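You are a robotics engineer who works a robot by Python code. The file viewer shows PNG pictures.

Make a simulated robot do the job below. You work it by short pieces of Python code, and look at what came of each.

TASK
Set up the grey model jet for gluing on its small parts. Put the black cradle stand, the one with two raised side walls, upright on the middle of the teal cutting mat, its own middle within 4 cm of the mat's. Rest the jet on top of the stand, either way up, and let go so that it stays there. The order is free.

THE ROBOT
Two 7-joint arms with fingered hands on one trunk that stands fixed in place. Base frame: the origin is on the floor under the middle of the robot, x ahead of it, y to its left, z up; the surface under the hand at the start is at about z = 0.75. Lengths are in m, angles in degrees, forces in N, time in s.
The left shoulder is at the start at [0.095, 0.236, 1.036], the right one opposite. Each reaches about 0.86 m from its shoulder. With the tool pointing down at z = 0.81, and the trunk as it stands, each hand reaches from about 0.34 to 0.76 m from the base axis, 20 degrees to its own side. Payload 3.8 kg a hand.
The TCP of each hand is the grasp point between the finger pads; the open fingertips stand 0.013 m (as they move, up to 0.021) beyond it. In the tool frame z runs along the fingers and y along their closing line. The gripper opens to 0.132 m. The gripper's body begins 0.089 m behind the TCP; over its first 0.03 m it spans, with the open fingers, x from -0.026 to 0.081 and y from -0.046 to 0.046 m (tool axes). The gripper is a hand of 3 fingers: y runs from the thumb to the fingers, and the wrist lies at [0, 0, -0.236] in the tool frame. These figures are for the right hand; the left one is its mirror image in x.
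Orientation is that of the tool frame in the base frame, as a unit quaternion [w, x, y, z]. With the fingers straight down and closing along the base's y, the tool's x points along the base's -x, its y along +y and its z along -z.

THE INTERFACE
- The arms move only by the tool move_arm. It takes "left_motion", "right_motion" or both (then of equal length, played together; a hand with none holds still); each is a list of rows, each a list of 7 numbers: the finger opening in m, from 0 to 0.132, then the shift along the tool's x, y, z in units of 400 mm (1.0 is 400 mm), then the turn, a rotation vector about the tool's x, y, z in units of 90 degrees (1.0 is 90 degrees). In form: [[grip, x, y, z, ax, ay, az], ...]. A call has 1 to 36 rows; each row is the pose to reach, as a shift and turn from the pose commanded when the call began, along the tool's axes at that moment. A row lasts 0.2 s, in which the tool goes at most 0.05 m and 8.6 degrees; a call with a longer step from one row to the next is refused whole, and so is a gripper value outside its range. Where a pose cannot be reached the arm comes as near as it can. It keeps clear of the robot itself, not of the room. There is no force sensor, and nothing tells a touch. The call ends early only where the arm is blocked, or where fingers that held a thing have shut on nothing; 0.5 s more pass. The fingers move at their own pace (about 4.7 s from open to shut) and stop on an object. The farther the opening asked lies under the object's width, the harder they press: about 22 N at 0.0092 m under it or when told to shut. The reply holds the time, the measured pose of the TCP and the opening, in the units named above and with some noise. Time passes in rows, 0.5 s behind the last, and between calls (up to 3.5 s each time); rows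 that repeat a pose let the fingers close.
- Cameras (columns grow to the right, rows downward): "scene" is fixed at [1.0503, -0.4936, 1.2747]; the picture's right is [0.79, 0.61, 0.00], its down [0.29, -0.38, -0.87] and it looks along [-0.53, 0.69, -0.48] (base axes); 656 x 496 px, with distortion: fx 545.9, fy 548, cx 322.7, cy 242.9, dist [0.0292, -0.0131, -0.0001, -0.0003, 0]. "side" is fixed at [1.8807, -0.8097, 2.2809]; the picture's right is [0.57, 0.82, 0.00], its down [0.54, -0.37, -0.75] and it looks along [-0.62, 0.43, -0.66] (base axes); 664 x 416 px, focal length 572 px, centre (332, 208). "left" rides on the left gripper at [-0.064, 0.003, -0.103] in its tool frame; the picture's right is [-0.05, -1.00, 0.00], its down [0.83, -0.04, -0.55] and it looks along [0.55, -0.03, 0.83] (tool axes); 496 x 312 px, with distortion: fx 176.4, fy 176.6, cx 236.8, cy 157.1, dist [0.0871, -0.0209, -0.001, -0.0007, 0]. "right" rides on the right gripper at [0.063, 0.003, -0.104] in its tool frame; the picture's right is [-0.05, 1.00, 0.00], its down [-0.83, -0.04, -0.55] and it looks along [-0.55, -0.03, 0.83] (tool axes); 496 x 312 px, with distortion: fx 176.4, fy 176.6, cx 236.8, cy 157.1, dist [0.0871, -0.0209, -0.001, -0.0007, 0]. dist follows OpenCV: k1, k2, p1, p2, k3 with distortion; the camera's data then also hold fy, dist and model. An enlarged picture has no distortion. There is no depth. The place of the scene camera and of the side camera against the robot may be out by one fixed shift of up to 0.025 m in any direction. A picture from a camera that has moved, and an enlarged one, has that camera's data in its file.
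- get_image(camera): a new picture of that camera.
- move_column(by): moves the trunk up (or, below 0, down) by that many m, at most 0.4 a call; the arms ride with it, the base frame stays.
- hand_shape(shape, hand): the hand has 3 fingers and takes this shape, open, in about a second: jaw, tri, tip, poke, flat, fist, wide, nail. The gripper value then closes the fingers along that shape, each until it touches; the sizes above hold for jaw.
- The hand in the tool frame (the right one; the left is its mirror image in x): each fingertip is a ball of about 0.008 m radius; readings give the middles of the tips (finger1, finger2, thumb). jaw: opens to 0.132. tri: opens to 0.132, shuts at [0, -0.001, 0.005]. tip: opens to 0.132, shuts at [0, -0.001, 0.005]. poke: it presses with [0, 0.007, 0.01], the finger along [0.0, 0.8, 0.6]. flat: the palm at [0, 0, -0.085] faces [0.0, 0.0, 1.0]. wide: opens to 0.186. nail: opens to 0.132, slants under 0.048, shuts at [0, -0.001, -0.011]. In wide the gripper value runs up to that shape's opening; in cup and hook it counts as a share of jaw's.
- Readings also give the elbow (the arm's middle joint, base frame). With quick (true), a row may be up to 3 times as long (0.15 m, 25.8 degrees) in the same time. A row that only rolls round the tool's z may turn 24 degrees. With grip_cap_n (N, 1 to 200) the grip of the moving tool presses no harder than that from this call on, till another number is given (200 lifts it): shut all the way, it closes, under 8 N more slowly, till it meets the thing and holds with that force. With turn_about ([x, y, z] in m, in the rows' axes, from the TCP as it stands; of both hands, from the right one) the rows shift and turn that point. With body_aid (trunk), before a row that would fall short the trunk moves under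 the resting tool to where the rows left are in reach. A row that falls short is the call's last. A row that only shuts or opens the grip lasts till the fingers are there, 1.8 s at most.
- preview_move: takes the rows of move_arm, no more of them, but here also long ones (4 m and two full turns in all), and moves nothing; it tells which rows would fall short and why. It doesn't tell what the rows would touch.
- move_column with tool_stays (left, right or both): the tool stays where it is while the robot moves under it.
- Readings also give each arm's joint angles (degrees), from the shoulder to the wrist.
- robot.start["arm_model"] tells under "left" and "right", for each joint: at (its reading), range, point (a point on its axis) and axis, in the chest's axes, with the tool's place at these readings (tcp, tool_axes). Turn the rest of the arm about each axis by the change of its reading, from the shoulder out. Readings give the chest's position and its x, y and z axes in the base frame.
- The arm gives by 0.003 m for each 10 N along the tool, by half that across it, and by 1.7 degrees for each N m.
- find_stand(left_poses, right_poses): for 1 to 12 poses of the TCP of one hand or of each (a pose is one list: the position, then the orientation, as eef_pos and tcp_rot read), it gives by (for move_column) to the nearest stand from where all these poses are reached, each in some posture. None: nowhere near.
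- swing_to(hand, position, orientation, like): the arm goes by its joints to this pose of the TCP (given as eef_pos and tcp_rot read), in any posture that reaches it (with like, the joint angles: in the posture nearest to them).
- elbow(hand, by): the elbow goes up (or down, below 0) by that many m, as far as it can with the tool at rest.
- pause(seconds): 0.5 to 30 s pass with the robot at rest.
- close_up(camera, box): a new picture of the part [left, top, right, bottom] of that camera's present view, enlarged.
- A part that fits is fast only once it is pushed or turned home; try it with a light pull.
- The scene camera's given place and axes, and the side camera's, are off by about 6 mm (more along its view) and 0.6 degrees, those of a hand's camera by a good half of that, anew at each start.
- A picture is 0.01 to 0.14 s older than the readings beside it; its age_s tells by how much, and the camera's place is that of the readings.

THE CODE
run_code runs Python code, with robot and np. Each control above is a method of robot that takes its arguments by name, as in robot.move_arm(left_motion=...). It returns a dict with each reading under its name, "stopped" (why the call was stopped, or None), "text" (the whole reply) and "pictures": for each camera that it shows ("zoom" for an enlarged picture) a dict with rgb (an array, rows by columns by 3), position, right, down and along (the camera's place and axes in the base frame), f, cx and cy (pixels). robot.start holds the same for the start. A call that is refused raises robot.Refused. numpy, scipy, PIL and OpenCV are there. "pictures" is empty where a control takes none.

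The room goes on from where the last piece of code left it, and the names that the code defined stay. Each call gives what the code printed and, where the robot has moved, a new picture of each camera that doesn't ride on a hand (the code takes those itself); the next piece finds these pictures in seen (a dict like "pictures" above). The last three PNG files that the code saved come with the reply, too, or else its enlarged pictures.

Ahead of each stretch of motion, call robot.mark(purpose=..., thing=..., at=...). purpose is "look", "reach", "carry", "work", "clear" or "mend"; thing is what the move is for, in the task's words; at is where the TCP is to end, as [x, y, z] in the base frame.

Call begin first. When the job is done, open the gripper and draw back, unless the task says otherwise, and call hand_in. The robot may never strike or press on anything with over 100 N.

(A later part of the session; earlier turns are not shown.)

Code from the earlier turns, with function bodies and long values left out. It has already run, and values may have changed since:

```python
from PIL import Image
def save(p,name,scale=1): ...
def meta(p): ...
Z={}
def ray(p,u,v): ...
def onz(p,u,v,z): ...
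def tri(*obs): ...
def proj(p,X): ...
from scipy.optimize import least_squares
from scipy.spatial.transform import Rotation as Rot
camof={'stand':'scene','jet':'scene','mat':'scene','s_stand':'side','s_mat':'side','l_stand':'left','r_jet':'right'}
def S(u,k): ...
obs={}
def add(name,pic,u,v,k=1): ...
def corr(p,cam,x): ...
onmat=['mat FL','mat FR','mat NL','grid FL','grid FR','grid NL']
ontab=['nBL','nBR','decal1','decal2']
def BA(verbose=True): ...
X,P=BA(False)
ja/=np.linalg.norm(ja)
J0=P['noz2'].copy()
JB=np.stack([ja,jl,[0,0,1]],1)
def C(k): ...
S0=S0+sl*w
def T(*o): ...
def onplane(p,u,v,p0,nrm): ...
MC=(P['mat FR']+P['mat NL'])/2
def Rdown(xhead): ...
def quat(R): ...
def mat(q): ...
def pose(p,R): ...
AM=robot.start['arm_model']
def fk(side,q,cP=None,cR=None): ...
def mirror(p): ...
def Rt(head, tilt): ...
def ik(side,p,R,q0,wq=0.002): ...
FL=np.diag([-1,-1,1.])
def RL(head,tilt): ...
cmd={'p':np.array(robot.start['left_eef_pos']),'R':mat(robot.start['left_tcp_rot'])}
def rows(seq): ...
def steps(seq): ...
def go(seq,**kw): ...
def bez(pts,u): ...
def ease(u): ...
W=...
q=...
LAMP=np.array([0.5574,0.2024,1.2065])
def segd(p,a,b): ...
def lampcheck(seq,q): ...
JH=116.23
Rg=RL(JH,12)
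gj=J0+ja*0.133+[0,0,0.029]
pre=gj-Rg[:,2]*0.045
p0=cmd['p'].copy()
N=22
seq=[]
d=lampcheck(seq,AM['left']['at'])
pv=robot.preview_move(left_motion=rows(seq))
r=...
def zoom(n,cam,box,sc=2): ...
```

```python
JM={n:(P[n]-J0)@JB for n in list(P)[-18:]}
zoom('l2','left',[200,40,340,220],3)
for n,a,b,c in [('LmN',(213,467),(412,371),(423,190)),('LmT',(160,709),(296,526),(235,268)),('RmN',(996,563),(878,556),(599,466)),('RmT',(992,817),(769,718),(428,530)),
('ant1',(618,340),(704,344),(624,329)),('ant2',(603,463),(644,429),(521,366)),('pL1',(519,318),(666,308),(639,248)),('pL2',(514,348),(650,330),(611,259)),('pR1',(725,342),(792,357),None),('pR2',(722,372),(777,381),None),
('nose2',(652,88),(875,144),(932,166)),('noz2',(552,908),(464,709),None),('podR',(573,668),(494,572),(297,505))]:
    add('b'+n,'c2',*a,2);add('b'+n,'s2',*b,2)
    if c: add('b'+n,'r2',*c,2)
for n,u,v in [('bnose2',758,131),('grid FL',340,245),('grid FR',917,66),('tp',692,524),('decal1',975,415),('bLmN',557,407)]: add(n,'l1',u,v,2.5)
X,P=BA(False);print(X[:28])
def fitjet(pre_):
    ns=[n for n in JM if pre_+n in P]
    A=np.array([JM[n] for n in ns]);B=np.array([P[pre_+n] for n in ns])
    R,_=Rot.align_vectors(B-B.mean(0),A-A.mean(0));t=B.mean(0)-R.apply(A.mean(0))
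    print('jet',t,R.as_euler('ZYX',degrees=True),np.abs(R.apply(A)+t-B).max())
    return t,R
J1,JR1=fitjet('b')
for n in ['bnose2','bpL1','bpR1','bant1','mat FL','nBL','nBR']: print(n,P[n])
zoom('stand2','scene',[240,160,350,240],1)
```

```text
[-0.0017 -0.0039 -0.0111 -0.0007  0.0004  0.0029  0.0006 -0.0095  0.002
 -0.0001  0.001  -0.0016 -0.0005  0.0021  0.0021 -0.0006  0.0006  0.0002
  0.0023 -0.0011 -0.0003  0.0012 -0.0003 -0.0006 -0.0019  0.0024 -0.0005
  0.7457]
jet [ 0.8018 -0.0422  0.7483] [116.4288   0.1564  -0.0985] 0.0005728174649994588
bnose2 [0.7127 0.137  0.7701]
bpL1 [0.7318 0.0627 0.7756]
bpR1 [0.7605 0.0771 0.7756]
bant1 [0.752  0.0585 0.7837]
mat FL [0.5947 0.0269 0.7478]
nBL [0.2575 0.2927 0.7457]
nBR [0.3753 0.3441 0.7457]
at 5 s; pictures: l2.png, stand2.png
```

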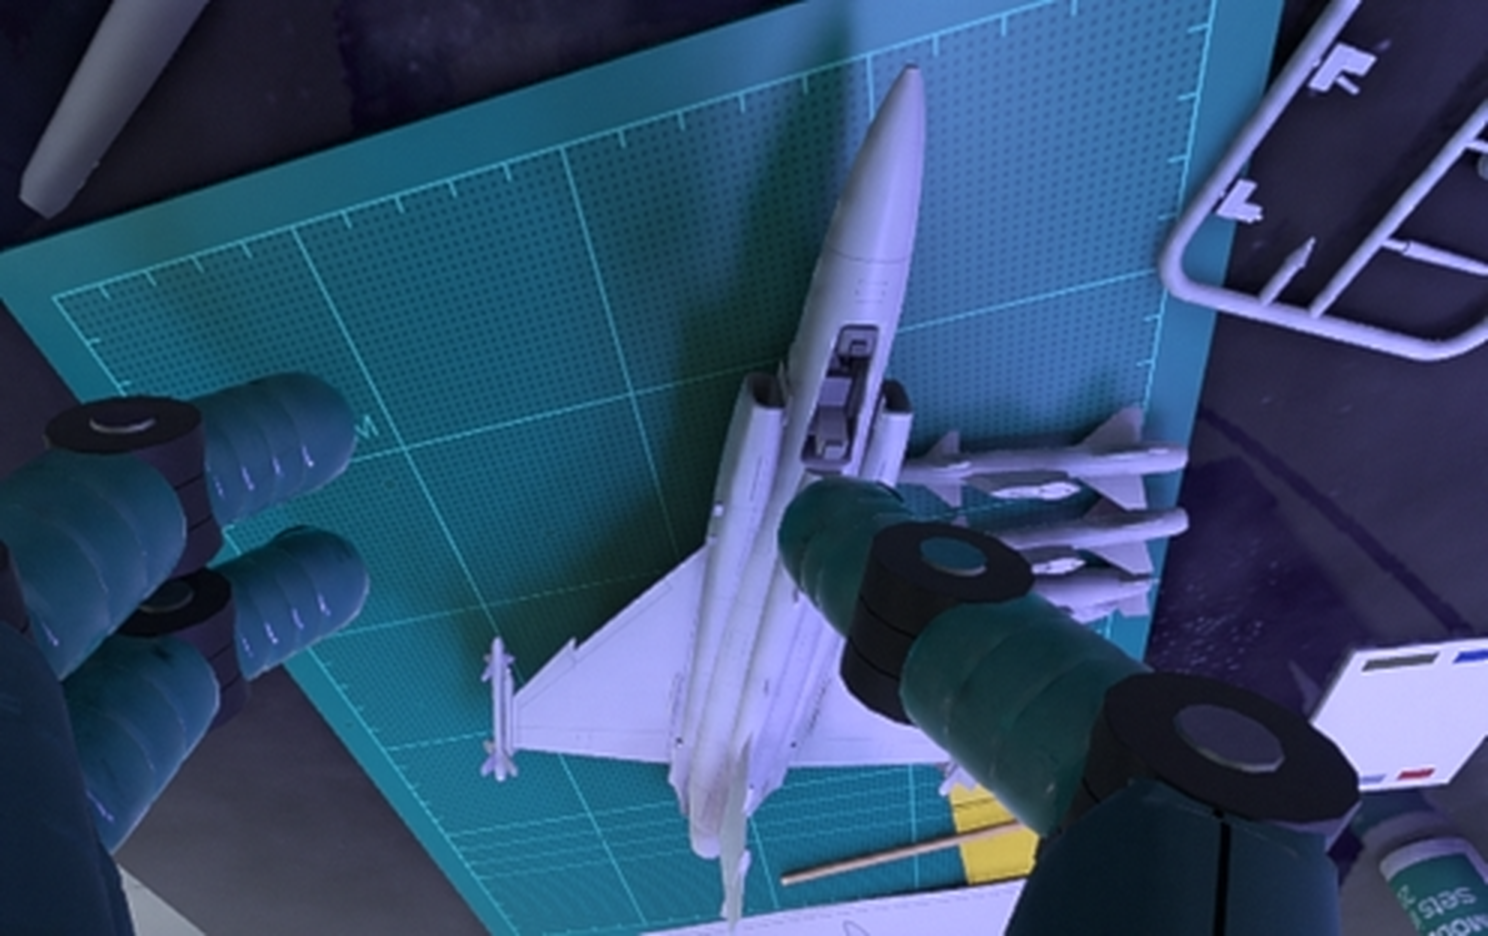

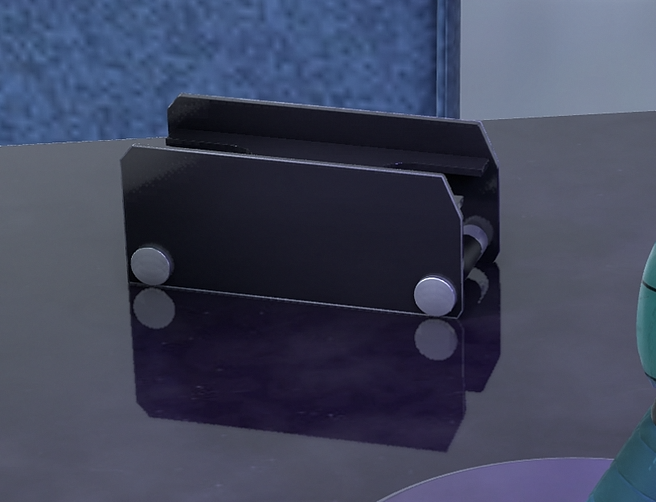

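```python
JH=116.43
def hv(h): return np.array([np.cos(np.radians(h)),np.sin(np.radians(h)),0])
ja=hv(JH);jl=hv(JH+90);JB=np.stack([ja,jl,[0,0,1]],1)
def RLr(h,t,roll): return Rot.from_rotvec(-hv(h)*np.radians(roll)).as_matrix()@RL(h,t)
tipmid=J1+ja*0.132+[0,0,0.0245]
qn=np.array(r['left_joint angles']) if 'left_joint angles' in r else np.array([110.4, 36.1, -57.4, 50.4, -98.0, 87.4, 62.7])
for t,ro in [(15,4),(15,6),(18,3),(18,5),(20,2),(20,4),(22,2),(25,0),(22,4)]:
    R=RLr(JH,t,ro);g=tipmid-R@np.array([0,-0.001,0.0045])
    q,e=ik('left',g,R,qn);pts=fk('left',q)[2]
    pv=robot.preview_move(left_motion=rows([(g-R[:,2]*0.035,R,.058),(g,R,.058),(g+[0,0,0.025],R,.058)]))
    print(t,ro,g,q.round(0),round(e,3),np.linalg.norm(pts[5]-pts[1]).round(3),pv['text'].split('\nleft fing')[0])
```

```text
15 4 [0.7414 0.0764 0.777 ] [ 111.   27.  -59.   29. -100.   77.   50.] 0.002 0.615 every row is in reach
15 6 [0.7412 0.0764 0.777 ] [ 110.   29.  -59.   35. -102.   76.   54.] 0.001 0.609 every row is in reach
18 3 [0.7413 0.0767 0.777 ] [110.  29. -57.  32. -99.  76.  50.] 0.001 0.612 every row is in reach
18 5 [0.7412 0.0766 0.7769] [ 108.   31.  -58.   38. -100.   75.   53.] 0.001 0.606 every row is in reach
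20 2 [0.7413 0.0768 0.7769] [109.  30. -56.  33. -98.  75.  50.] 0.001 0.611 every row is in reach
20 4 [0.7412 0.0768 0.7769] [108.  32. -56.  39. -99.  74.  53.] 0.001 0.605 every row is in reach
22 2 [0.7413 0.077  0.7769] [107.  32. -55.  37. -97.  74.  50.] 0.001 0.607 every row is in reach
25 0 [0.7413 0.0772 0.7768] [106.  32. -52.  36. -95.  73.  49.] 0.001 0.608 every row is in reach
22 4 [0.7411 0.0769 0.7769] [106.  33. -55.  42. -99.  73.  53.] 0.0 0.601 every row is in reach
at 5 s; pictures: scene, side
```

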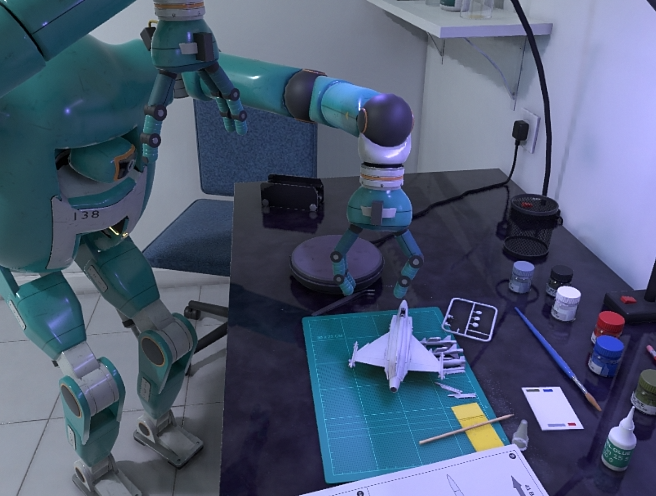

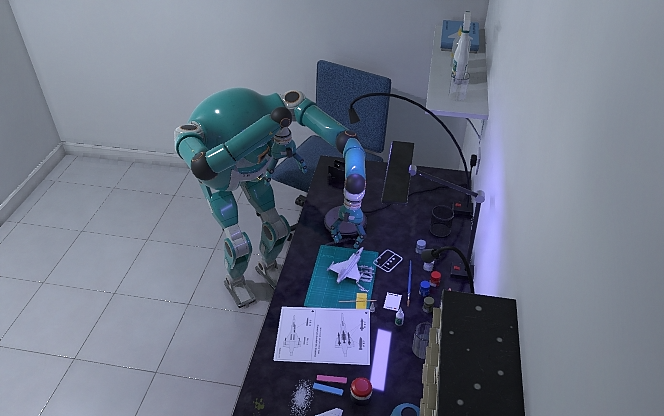

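```python
Rg=RLr(JH,17,3.5);gj=tipmid-Rg@np.array([0,-0.001,0.0045])
def slerp(Ra,Rb,u): return Ra@Rot.from_rotvec(Rot.from_matrix(Ra.T@Rb).as_rotvec()*u).as_matrix()
p0,R0=cmd['p'].copy(),cmd['R'].copy();N=10;seq=[]
for i in range(1,N+1):
    u=ease(i/N)
    seq.append((bez([p0,gj-Rg[:,2]*0.048,gj-Rg[:,2]*0.036,gj],u),slerp(R0,Rg,ease(i/6)),0.058 if i<6 else 0.052))
print(np.array([(s[0]-J1)@JB for s in seq]))
robot.mark(purpose='reach',thing='grey model jet',at=gj.tolist())
r=go(seq)
zoom('l3','left',[160,70,330,200],2.5);zoom('c3','scene',[360,285,450,355],1.5)
```

```text
[[0.1551 0.0402 0.0747]
 [0.1533 0.0324 0.0743]
 [0.1509 0.0229 0.0729]
 [0.1482 0.0145 0.0699]
 [0.1453 0.0084 0.0646]
 [0.1423 0.0047 0.057 ]
 [0.1393 0.0028 0.0479]
 [0.1364 0.0019 0.0387]
 [0.1342 0.0014 0.0316]
 [0.1333 0.0013 0.0287]]
time: 7.1
left_eef_pos: [0.7421, 0.075, 0.7773]
left_tcp_rot: [0.053, 0.837, -0.526, 0.142]
left_opening: 0.0517
left_shape: jaw
left_fingertips: [[-0.0124, 0.0329, 0.0049], [0.0118, 0.0327, 0.0045], [-0.0004, -0.035, 0.0038]]
left_joint angles: [109.9, 28.5, -57.4, 32.1, -99.5, 76.0, 50.6]
left_elbow: [0.4182, 0.2348, 1.0052]
right_eef_pos: [0.4736, -0.0375, 1.0358]
right_tcp_rot: [0.001, 0.0, 1.0, -0.001]
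right_opening: 0.1317
right_shape: jaw
right_fingertips: [[0.0123, 0.0744, 0.005], [-0.0124, 0.074, 0.0048], [-0.0009, -0.0749, 0.0036]]
right_joint angles: [129.9, 44.7, -54.6, 89.7, 105.6, -115.1, -9.9]
right_elbow: [0.3987, -0.2929, 1.1401]
left joints allow a turn about the tool's z of: [220.0, -120.0]
trunk travel left (down, up): [-0.337, 0.145]
chest position: [0.0482, -0.0003, 1.0354]
chest axes: [[0.8654, 0.0, -0.501], [0.0, 1.0, 0.0], [0.501, 0.0, 0.8654]]
err [ 0.0008 -0.0016  0.0003] [-0.0943 -0.0211 -0.2064]
at 7 s; pictures: scene, side, l3.png, c3.png
```

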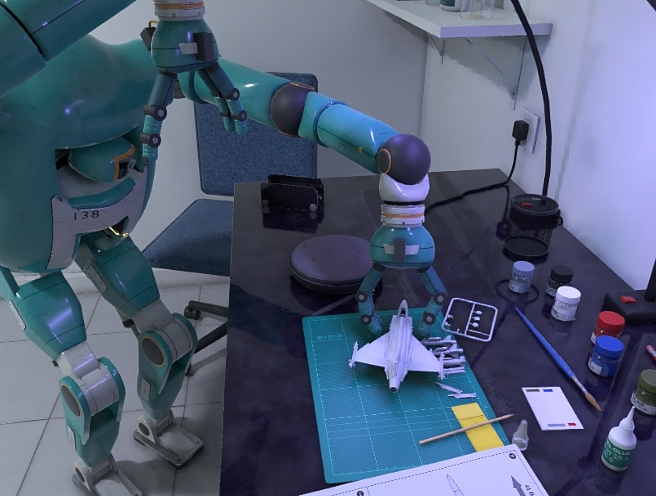

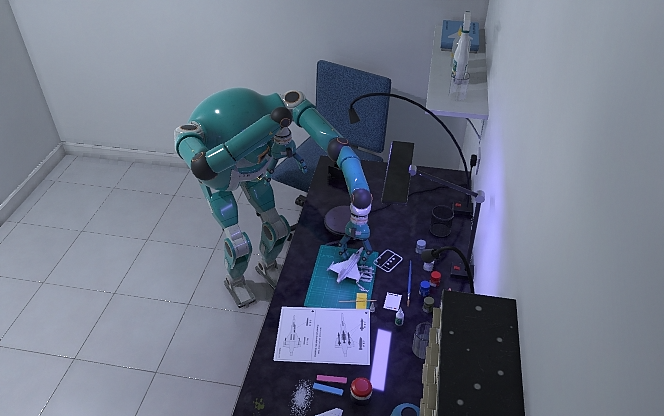

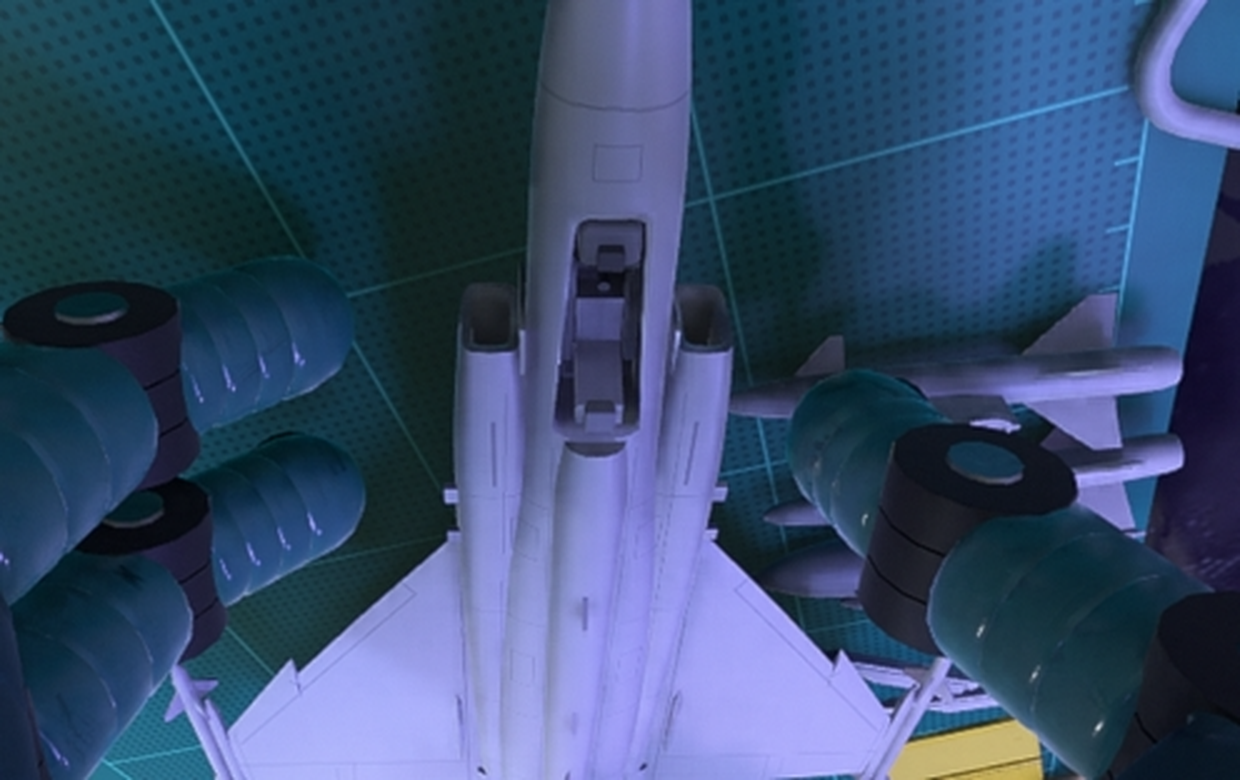

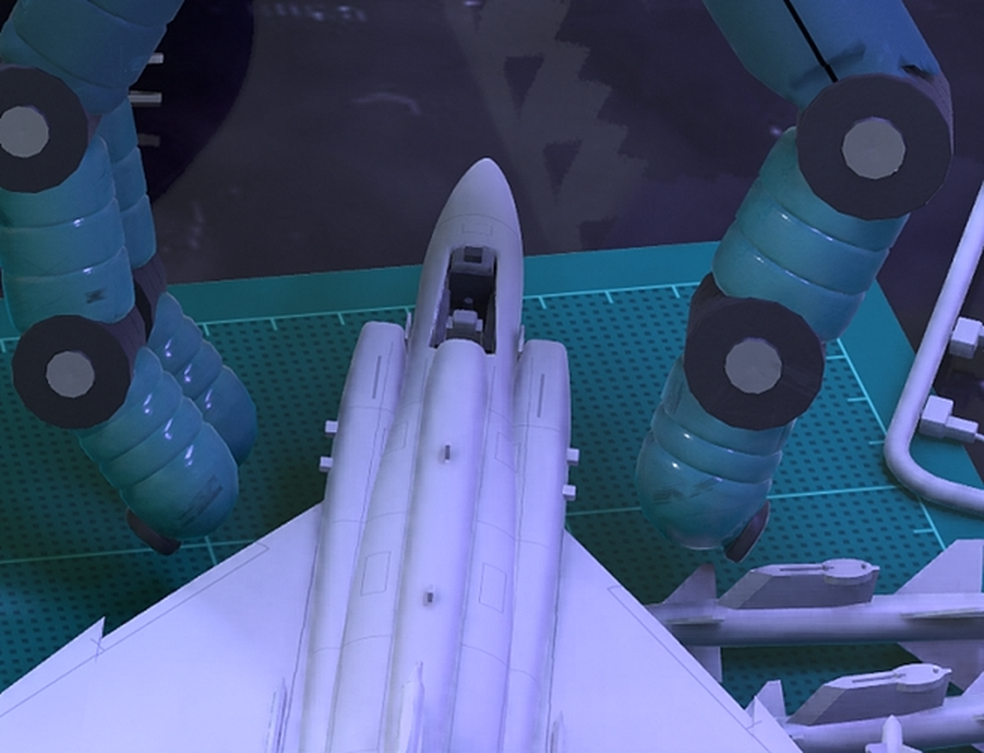

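```python
for n,o in {'rear':[('l3',310,492,2.5),('c3',187,487,1.5)],'front':[('l3',292,322,2.5),('c3',207,420,1.5)],'thumb':[('l3',855,433,2.5),('c3',698,487,1.5)],
'pL1':[('l3',450,495,2.5),('c3',331,428,1.5)],'pR1':[('l3',721,493,2.5),('c3',573,457,1.5)],'ant1':[('l3',585,612,2.5),('c3',447,453,1.5)]}.items():
    p,e=T(*o);print(n,(p-J1)@JB,e)
Rm=mat(r['left_tcp_rot']);pm=np.array(r['left_eef_pos'])
print((np.array(r['left_fingertips'])@Rm.T+pm-J1)@JB)
```

```text
rear [0.1186 0.0343 0.0197] [0.0001, 0.0001]
front [0.1412 0.0338 0.014 ] [0.0, 0.0]
thumb [ 0.13   -0.0327  0.0208] [0.0004, 0.0004]
pL1 [0.1259 0.0162 0.0267] [0.0002, 0.0002]
pR1 [ 0.1259 -0.016   0.0266] [0.0002, 0.0002]
ant1 [0.113  0.0001 0.0346] [0.0001, 0.0001]
[[ 0.1421  0.0336  0.0187]
 [ 0.1191  0.0339  0.0262]
 [ 0.1307 -0.0339  0.0274]]
at 7 s; pictures: none, as the robot has not moved
```

```python
from PIL import ImageDraw
def overlay(k,sc,balls=(),pts=(),lines=(),name=None,gamma=1):
    p=C(k);a=(255*(np.asarray(p['rgb'])/255.)**gamma).astype(np.uint8);im=Image.fromarray(a);im=im.resize((int(im.width*sc),int(im.height*sc)),Image.LANCZOS);d=ImageDraw.Draw(im)
    f=lambda x:(proj(p,np.array(x,float))[0]+.5)*sc-.5
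    for c,rad in balls:
        v=c-p['position'];v/=np.linalg.norm(v);e1=np.cross(v,[0,0,1]);e1/=np.linalg.norm(e1);e2=np.cross(v,e1)
        d.line([tuple(f(c+rad*(np.cos(t)*e1+np.sin(t)*e2))) for t in np.linspace(0,2*np.pi,40)],fill='yellow',width=1)
    for x in pts:
        u,v=f(x);d.line([u-5,v,u+5,v],fill='red');d.line([u,v-5,u,v+5],fill='red')
    for l in lines: d.line([tuple(f(x)) for x in l],fill='lime',width=1)
    im.save(name or k+'_o.png')
tips=np.array(r['left_fingertips'])@Rm.T+pm
jp=[J1+JR1.apply(v) for v in JM.values()]
zoom('r3','right',[250,160,310,205])
for k,sc in [('l3',2.5),('c3',1.5),('r3',2)]: overlay(k,sc,[(t,0.008) for t in tips],jp,gamma=0.7)
```

```text
at 7 s; pictures: l3_o.png, c3_o.png, r3_o.png
```

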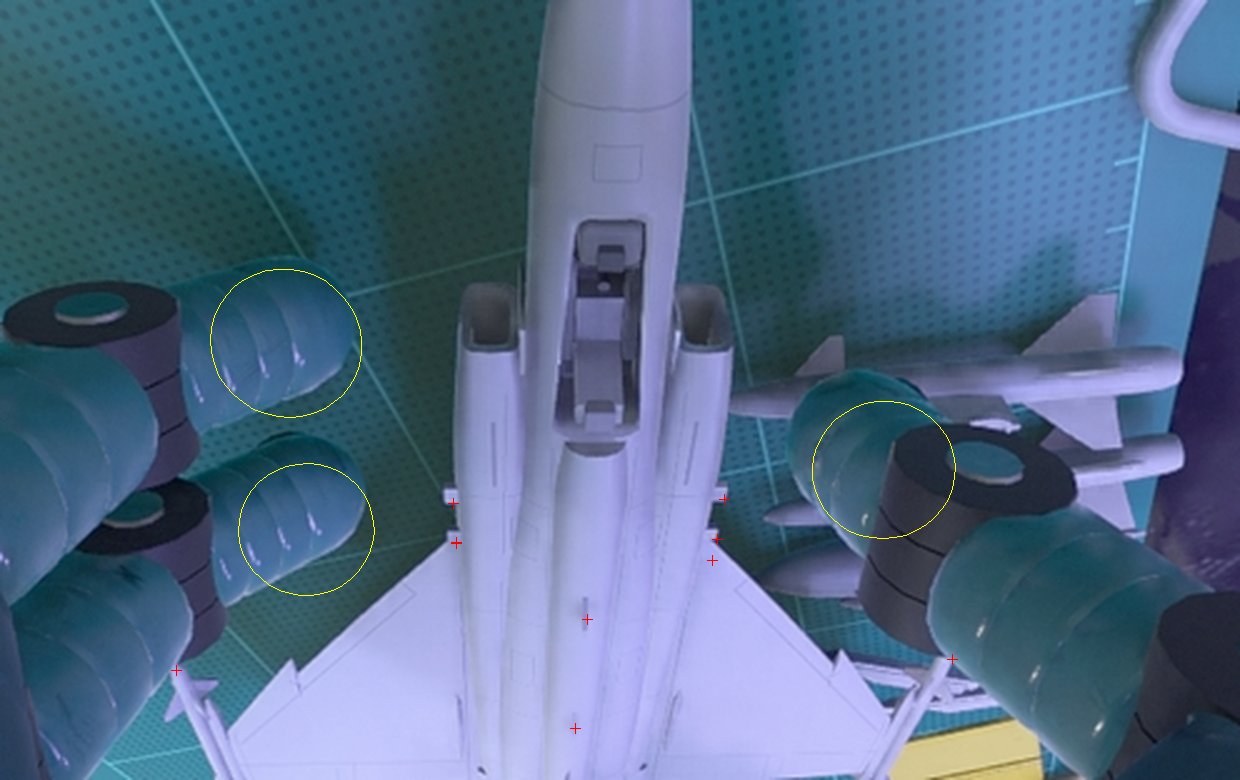

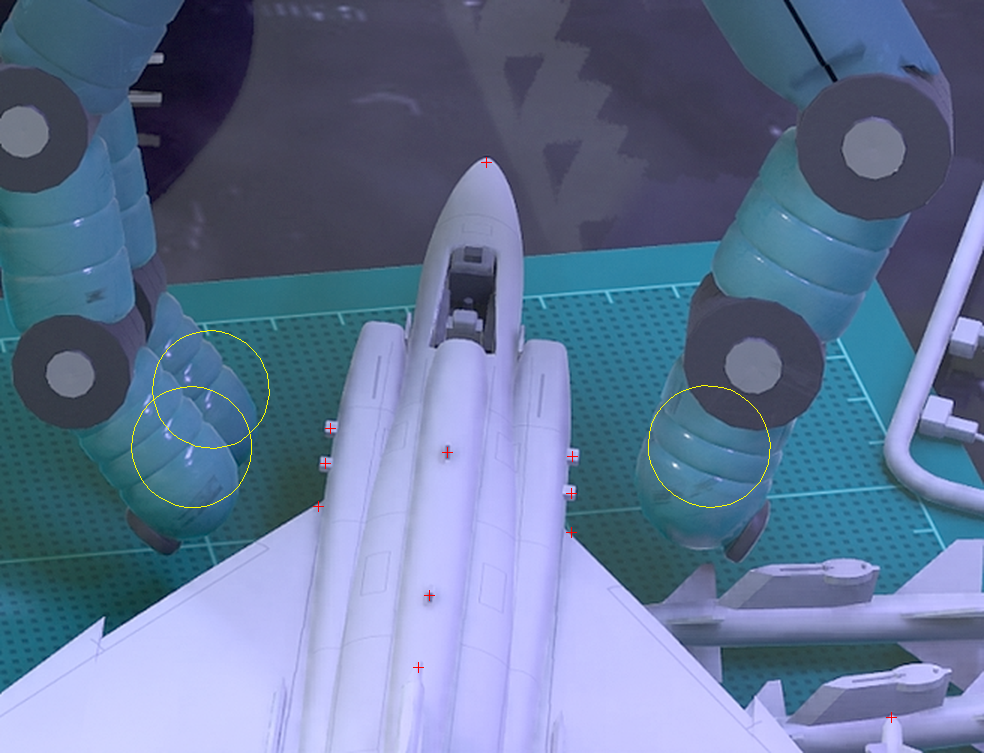

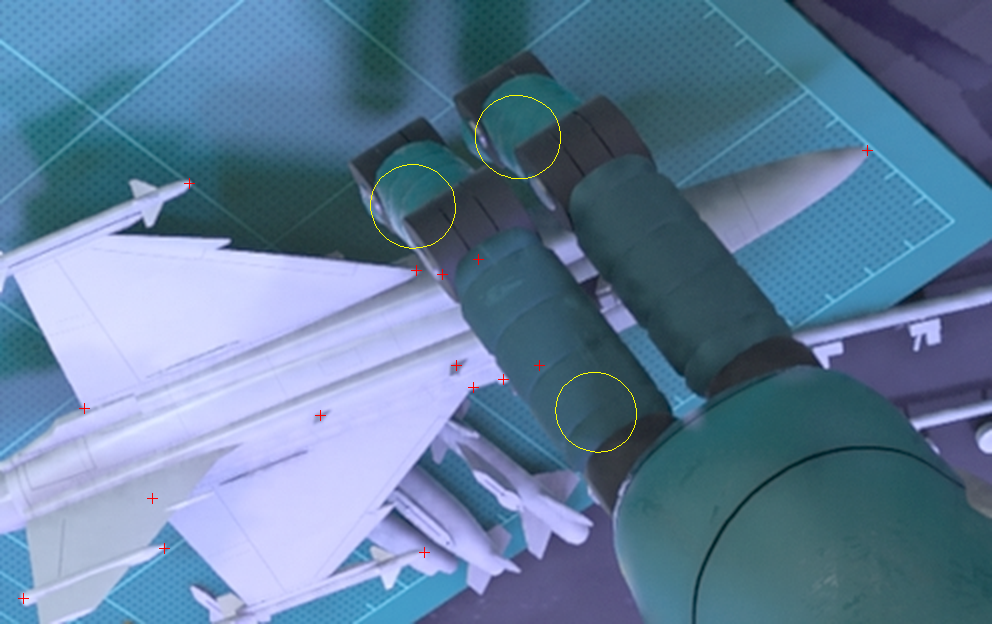

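```python
known={}
for n,t,o in [('t_front',tips[0],[('l3',290,324,2.5),('c3',203,420,1.5)]),('t_rear',tips[1],[('l3',305,495,2.5),('c3',182,484,1.5)]),('t_thumb',tips[2],[('l3',855,435,2.5),('c3',698,487,1.5)])]:
    known[n]=t
    for a in o: add(n,*a)
for n,o in {'bpL1':[('l3',450,495,2.5)],'bpR1':[('l3',721,493,2.5)],'bant1':[('l3',585,612,2.5)],'bpL2':[('l3',453,537,2.5)],'bpR2':[('l3',712,535,2.5)]}.items():
    for a in o: add(n,*a)
def BA(verbose=True):
    names=list(obs)
    P0=np.array([tri(*[(Z[a],u,v) for a,u,v in obs[n]])[0] for n in names])
    used={a for n in names for a,_,_ in obs[n]}
    def res(x):
        P=dict(zip(names,x[28:].reshape(-1,3))); zt=x[27]
        Cc={k:corr(Z[k],camof[k],x) for k in used}
        r=[x[:3]/0.012,[(zt-0.75)/0.004]]
        for i in range(4):
            r+= [x[3+6*i:6+6*i]/(np.array([.004,.004,.006]) if i<2 else .003), x[6+6*i:9+6*i]/np.radians(.45 if i<2 else .3)]
        for n in names:
            for a,u,v in obs[n]:
                o,d=ray(Cc[a],u,v); e=P[n]-o; r.append((e-d*(d@e))/0.0007)
            if n in onmat: r.append([(P[n][2]-zt-0.002)/0.0007])
            if n in ontab: r.append([(P[n][2]-zt)/0.0007])
            if n in known: r.append((P[n]-known[n])/0.001)
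        return np.concatenate(r)
    sol=least_squares(res,np.r_[X[:28],P0.ravel()]);x=sol.x
    print('cost',sol.cost,'zt',x[27])
    return x,dict(zip(names,x[28:].reshape(-1,3)))
X,P=BA();print(X[:27])
J1,JR1=fitjet('b')
print((tips-J1)@JB)
for n in known: print(n,(P[n]-J1)@JB)
```

```text
cost 32.980508296959755 zt 0.7507324078216341
[-0.0015  0.0005 -0.0097 -0.0009 -0.0006  0.0012  0.0012 -0.0117  0.0012
  0.0006  0.0016  0.0006  0.0002  0.0005  0.0007  0.0006  0.0045 -0.0036
  0.0059 -0.0022 -0.0029  0.0024  0.0016 -0.0023 -0.0041  0.0034 -0.0013]
jet [ 0.8019 -0.0407  0.753 ] [116.5528   0.1571  -0.0839] 0.0004496098810786841
[[ 0.1407  0.0344  0.014 ]
 [ 0.1177  0.0347  0.0215]
 [ 0.1293 -0.0331  0.0227]]
t_front [0.1405 0.0343 0.0143]
t_rear [0.1178 0.0349 0.0209]
t_thumb [ 0.1294 -0.0325  0.0217]
at 7 s; pictures: none, as the robot has not moved
```

```python
p0=cmd['p'].copy();dp=JB@np.array([0.0025,-0.001,0.005]);gj=p0+dp
robot.mark(purpose='reach',thing='grey model jet',at=gj.tolist())
r=go([(p0+dp*0.6,Rg,0.048),(gj,Rg,0.044),(gj,Rg,0.0)],grip_cap_n=10)
zoom('l4','left',[160,70,330,200],2.5);zoom('c4','scene',[335,290,475,400],2)
overlay('c4',2,pts=[J1+JR1.apply(v) for v in JM.values()],name='c4.png')
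```

```text
time: 9.2
left_eef_pos: [0.7412, 0.079, 0.7817]
left_tcp_rot: [0.052, 0.838, -0.525, 0.143]
left_opening: 0.0269
left_shape: jaw
left_fingertips: [[-0.0118, 0.0227, 0.0052], [0.0124, 0.0215, 0.005], [0.0005, -0.0204, 0.0045]]
left_joint angles: [109.9, 29.4, -57.4, 33.5, -99.4, 76.5, 51.1]
left_elbow: [0.4192, 0.2382, 1.0066]
right_eef_pos: [0.4736, -0.0374, 1.0358]
right_tcp_rot: [0.001, 0.0, 1.0, -0.001]
right_opening: 0.1317
right_shape: jaw
right_fingertips: [[0.0123, 0.0744, 0.005], [-0.0124, 0.074, 0.0048], [-0.0009, -0.0749, 0.0036]]
right_joint angles: [129.9, 44.7, -54.6, 89.7, 105.6, -115.1, -9.9]
right_elbow: [0.3987, -0.2929, 1.1401]
left joints allow a turn about the tool's z of: [220.0, -120.0]
trunk travel left (down, up): [-0.337, 0.145]
chest position: [0.0482, -0.0003, 1.0354]
chest axes: [[0.8654, 0.0, -0.5011], [0.0, 1.0, 0.0], [0.5011, 0.0, 0.8654]]
err [ 0.0001 -0.0003 -0.0003] [-0.0686 -0.1549 -0.0281]
at 9 s; pictures: scene, side, l4.png, c4.png
```

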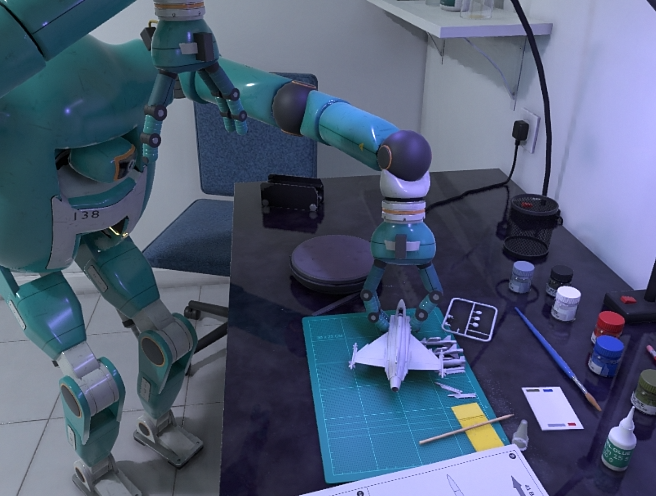

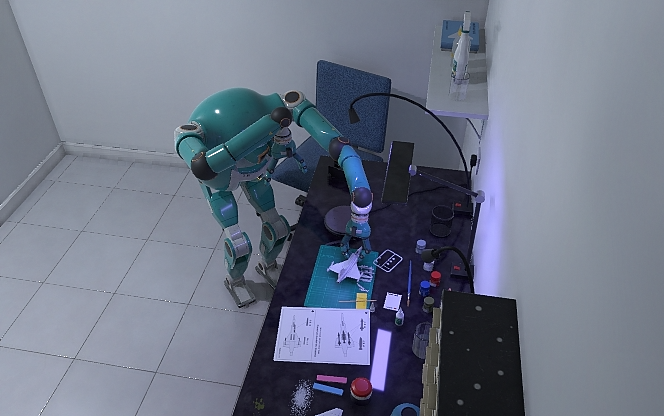

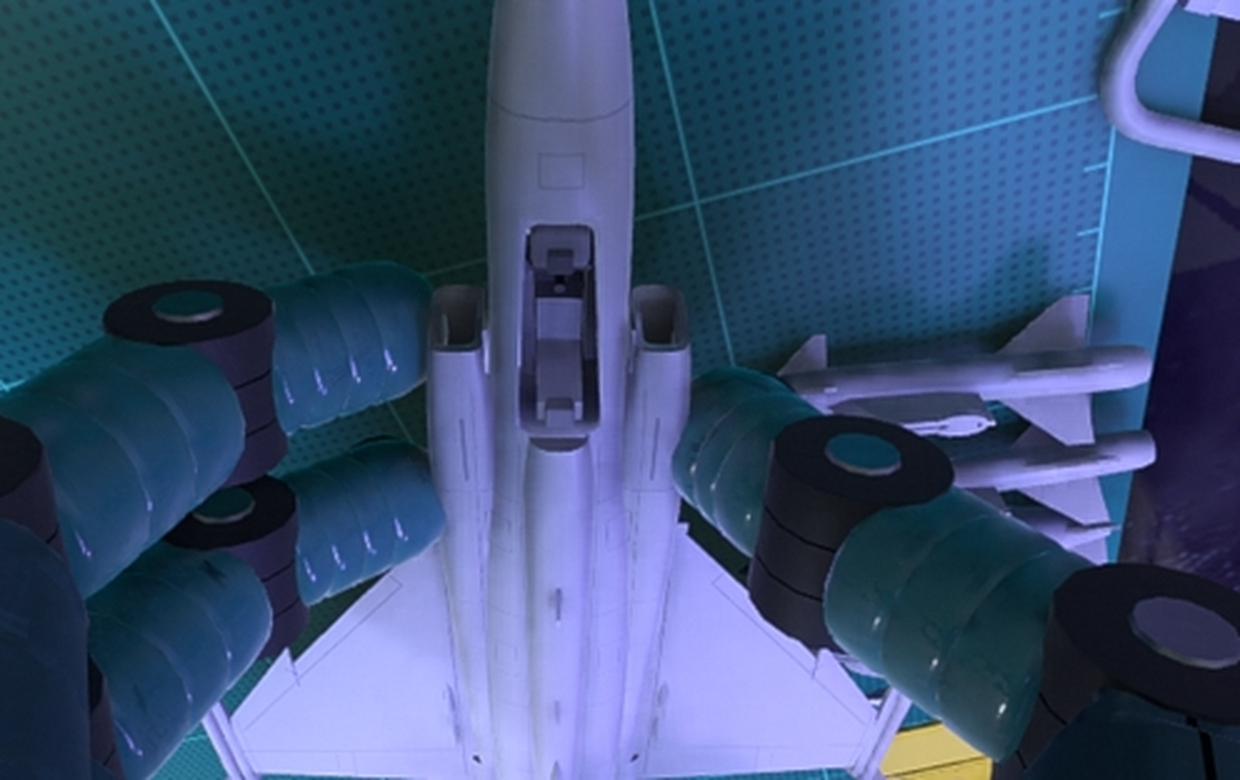

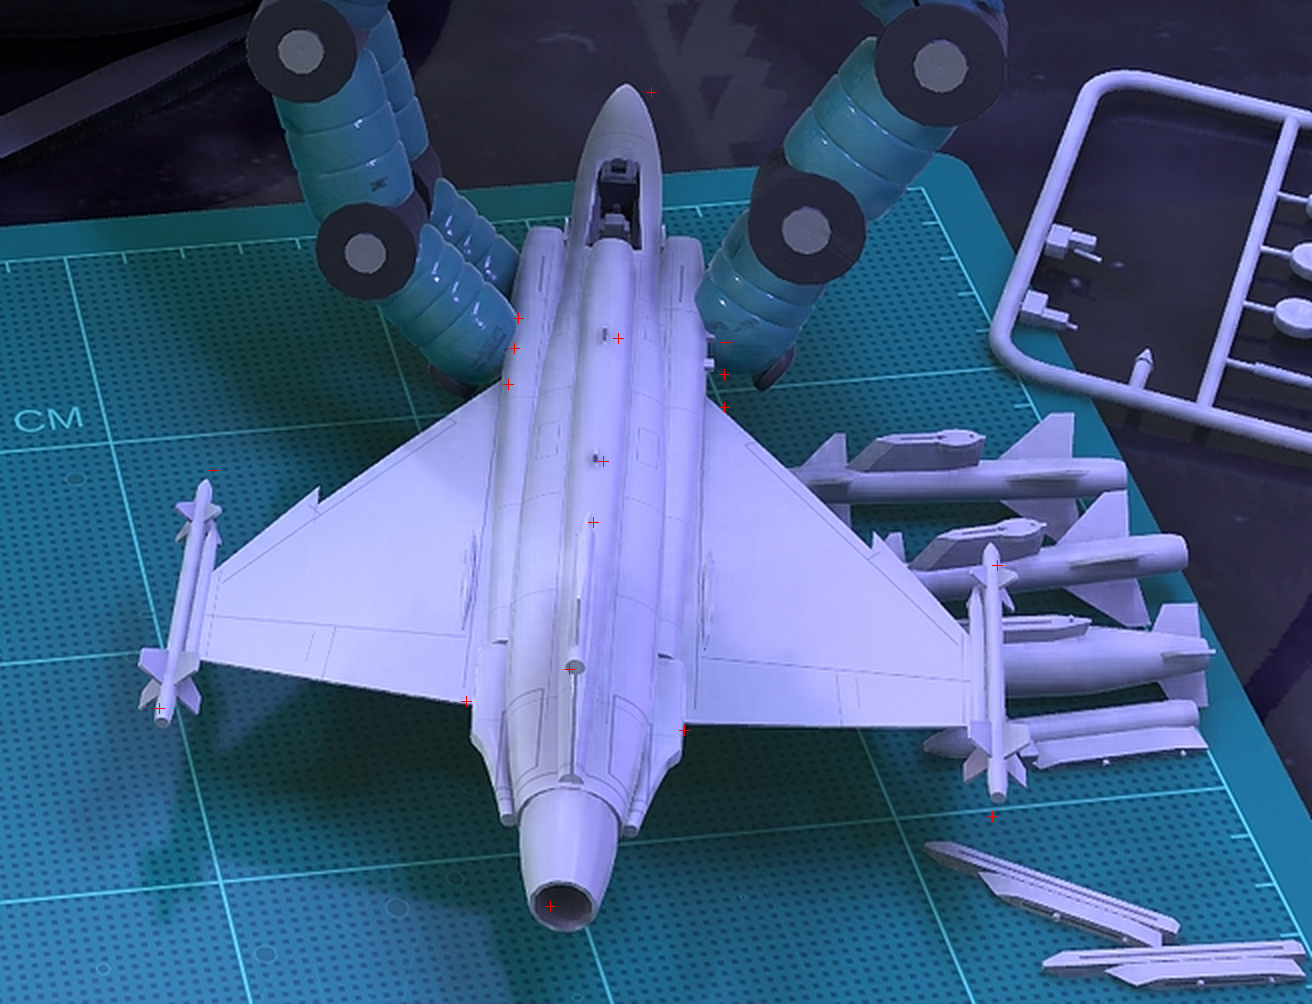

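```python
def standframe():
    sa=(P['nTR']-P['nTL'])+(P['fTR']-P['fTL'])+(P['nBR']-P['nBL']);sa[2]=0;sa/=np.linalg.norm(sa);sl=np.array([-sa[1],sa[0],0]);SB=np.stack([sa,sl,[0,0,1]],1)
    S0=(P['nBL']+P['nBR'])/2; w=((P['fTL']+P['fTR']+P['nTL']+P['nTR'])/4-S0)@sl; S0=S0+sl*w; S0[2]=X[27]
    return S0,SB
S0,SB=standframe();SH=np.degrees(np.arctan2(SB[1,0],SB[0,0]));print(S0,SH)
robot.mark(purpose='carry',thing='grey model jet',at=(S0+SB@[0.008,0,0.07]).tolist())
p0=cmd['p'].copy();N=6
seq=[(bez([p0,p0+[-0.002,0.001,0.035],p0+[-0.035,0.018,0.058]],ease(i/N)),Rg,0.0) for i in range(1,N+1)]
r=go(seq)
zoom('l5','left',[130,30,350,230],2.5);zoom('c5','scene',[315,240,455,350],2);zoom('s5','side',[318,222,378,276],2)
```

```text
[0.306  0.3432 0.7507] 23.151534232050683
time: 10.8
left_eef_pos: [0.7049, 0.097, 0.8399]
left_tcp_rot: [0.052, 0.838, -0.525, 0.143]
left_opening: 0.0268
left_shape: jaw
left_fingertips: [[-0.0122, 0.0224, 0.0045], [0.0124, 0.0215, 0.005], [0.0005, -0.0204, 0.0045]]
left_joint angles: [108.7, 41.9, -56.0, 57.6, -98.1, 83.3, 63.5]
left_elbow: [0.4116, 0.3103, 1.0195]
right_eef_pos: [0.4737, -0.0375, 1.0357]
right_tcp_rot: [0.001, 0.0, 1.0, -0.001]
right_opening: 0.1317
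right_shape: jaw
right_fingertips: [[0.0123, 0.0744, 0.005], [-0.0124, 0.074, 0.0048], [-0.0009, -0.0749, 0.0036]]
right_joint angles: [129.9, 44.7, -54.6, 89.7, 105.6, -115.1, -9.9]
right_elbow: [0.3998, -0.2917, 1.1389]
left joints allow a turn about the tool's z of: [230.0, -110.0]
trunk travel left (down, up): [-0.337, 0.145]
chest position: [0.0482, -0.0003, 1.0354]
chest axes: [[0.8654, 0.0, -0.5011], [0.0, 1.0, 0.0], [0.5011, 0.0, 0.8654]]
err [-0.0012 -0.0003 -0.0001] [-0.0686 -0.1549 -0.0281]
at 11 s; pictures: scene, side, l5.png, c5.png, s5.png
```

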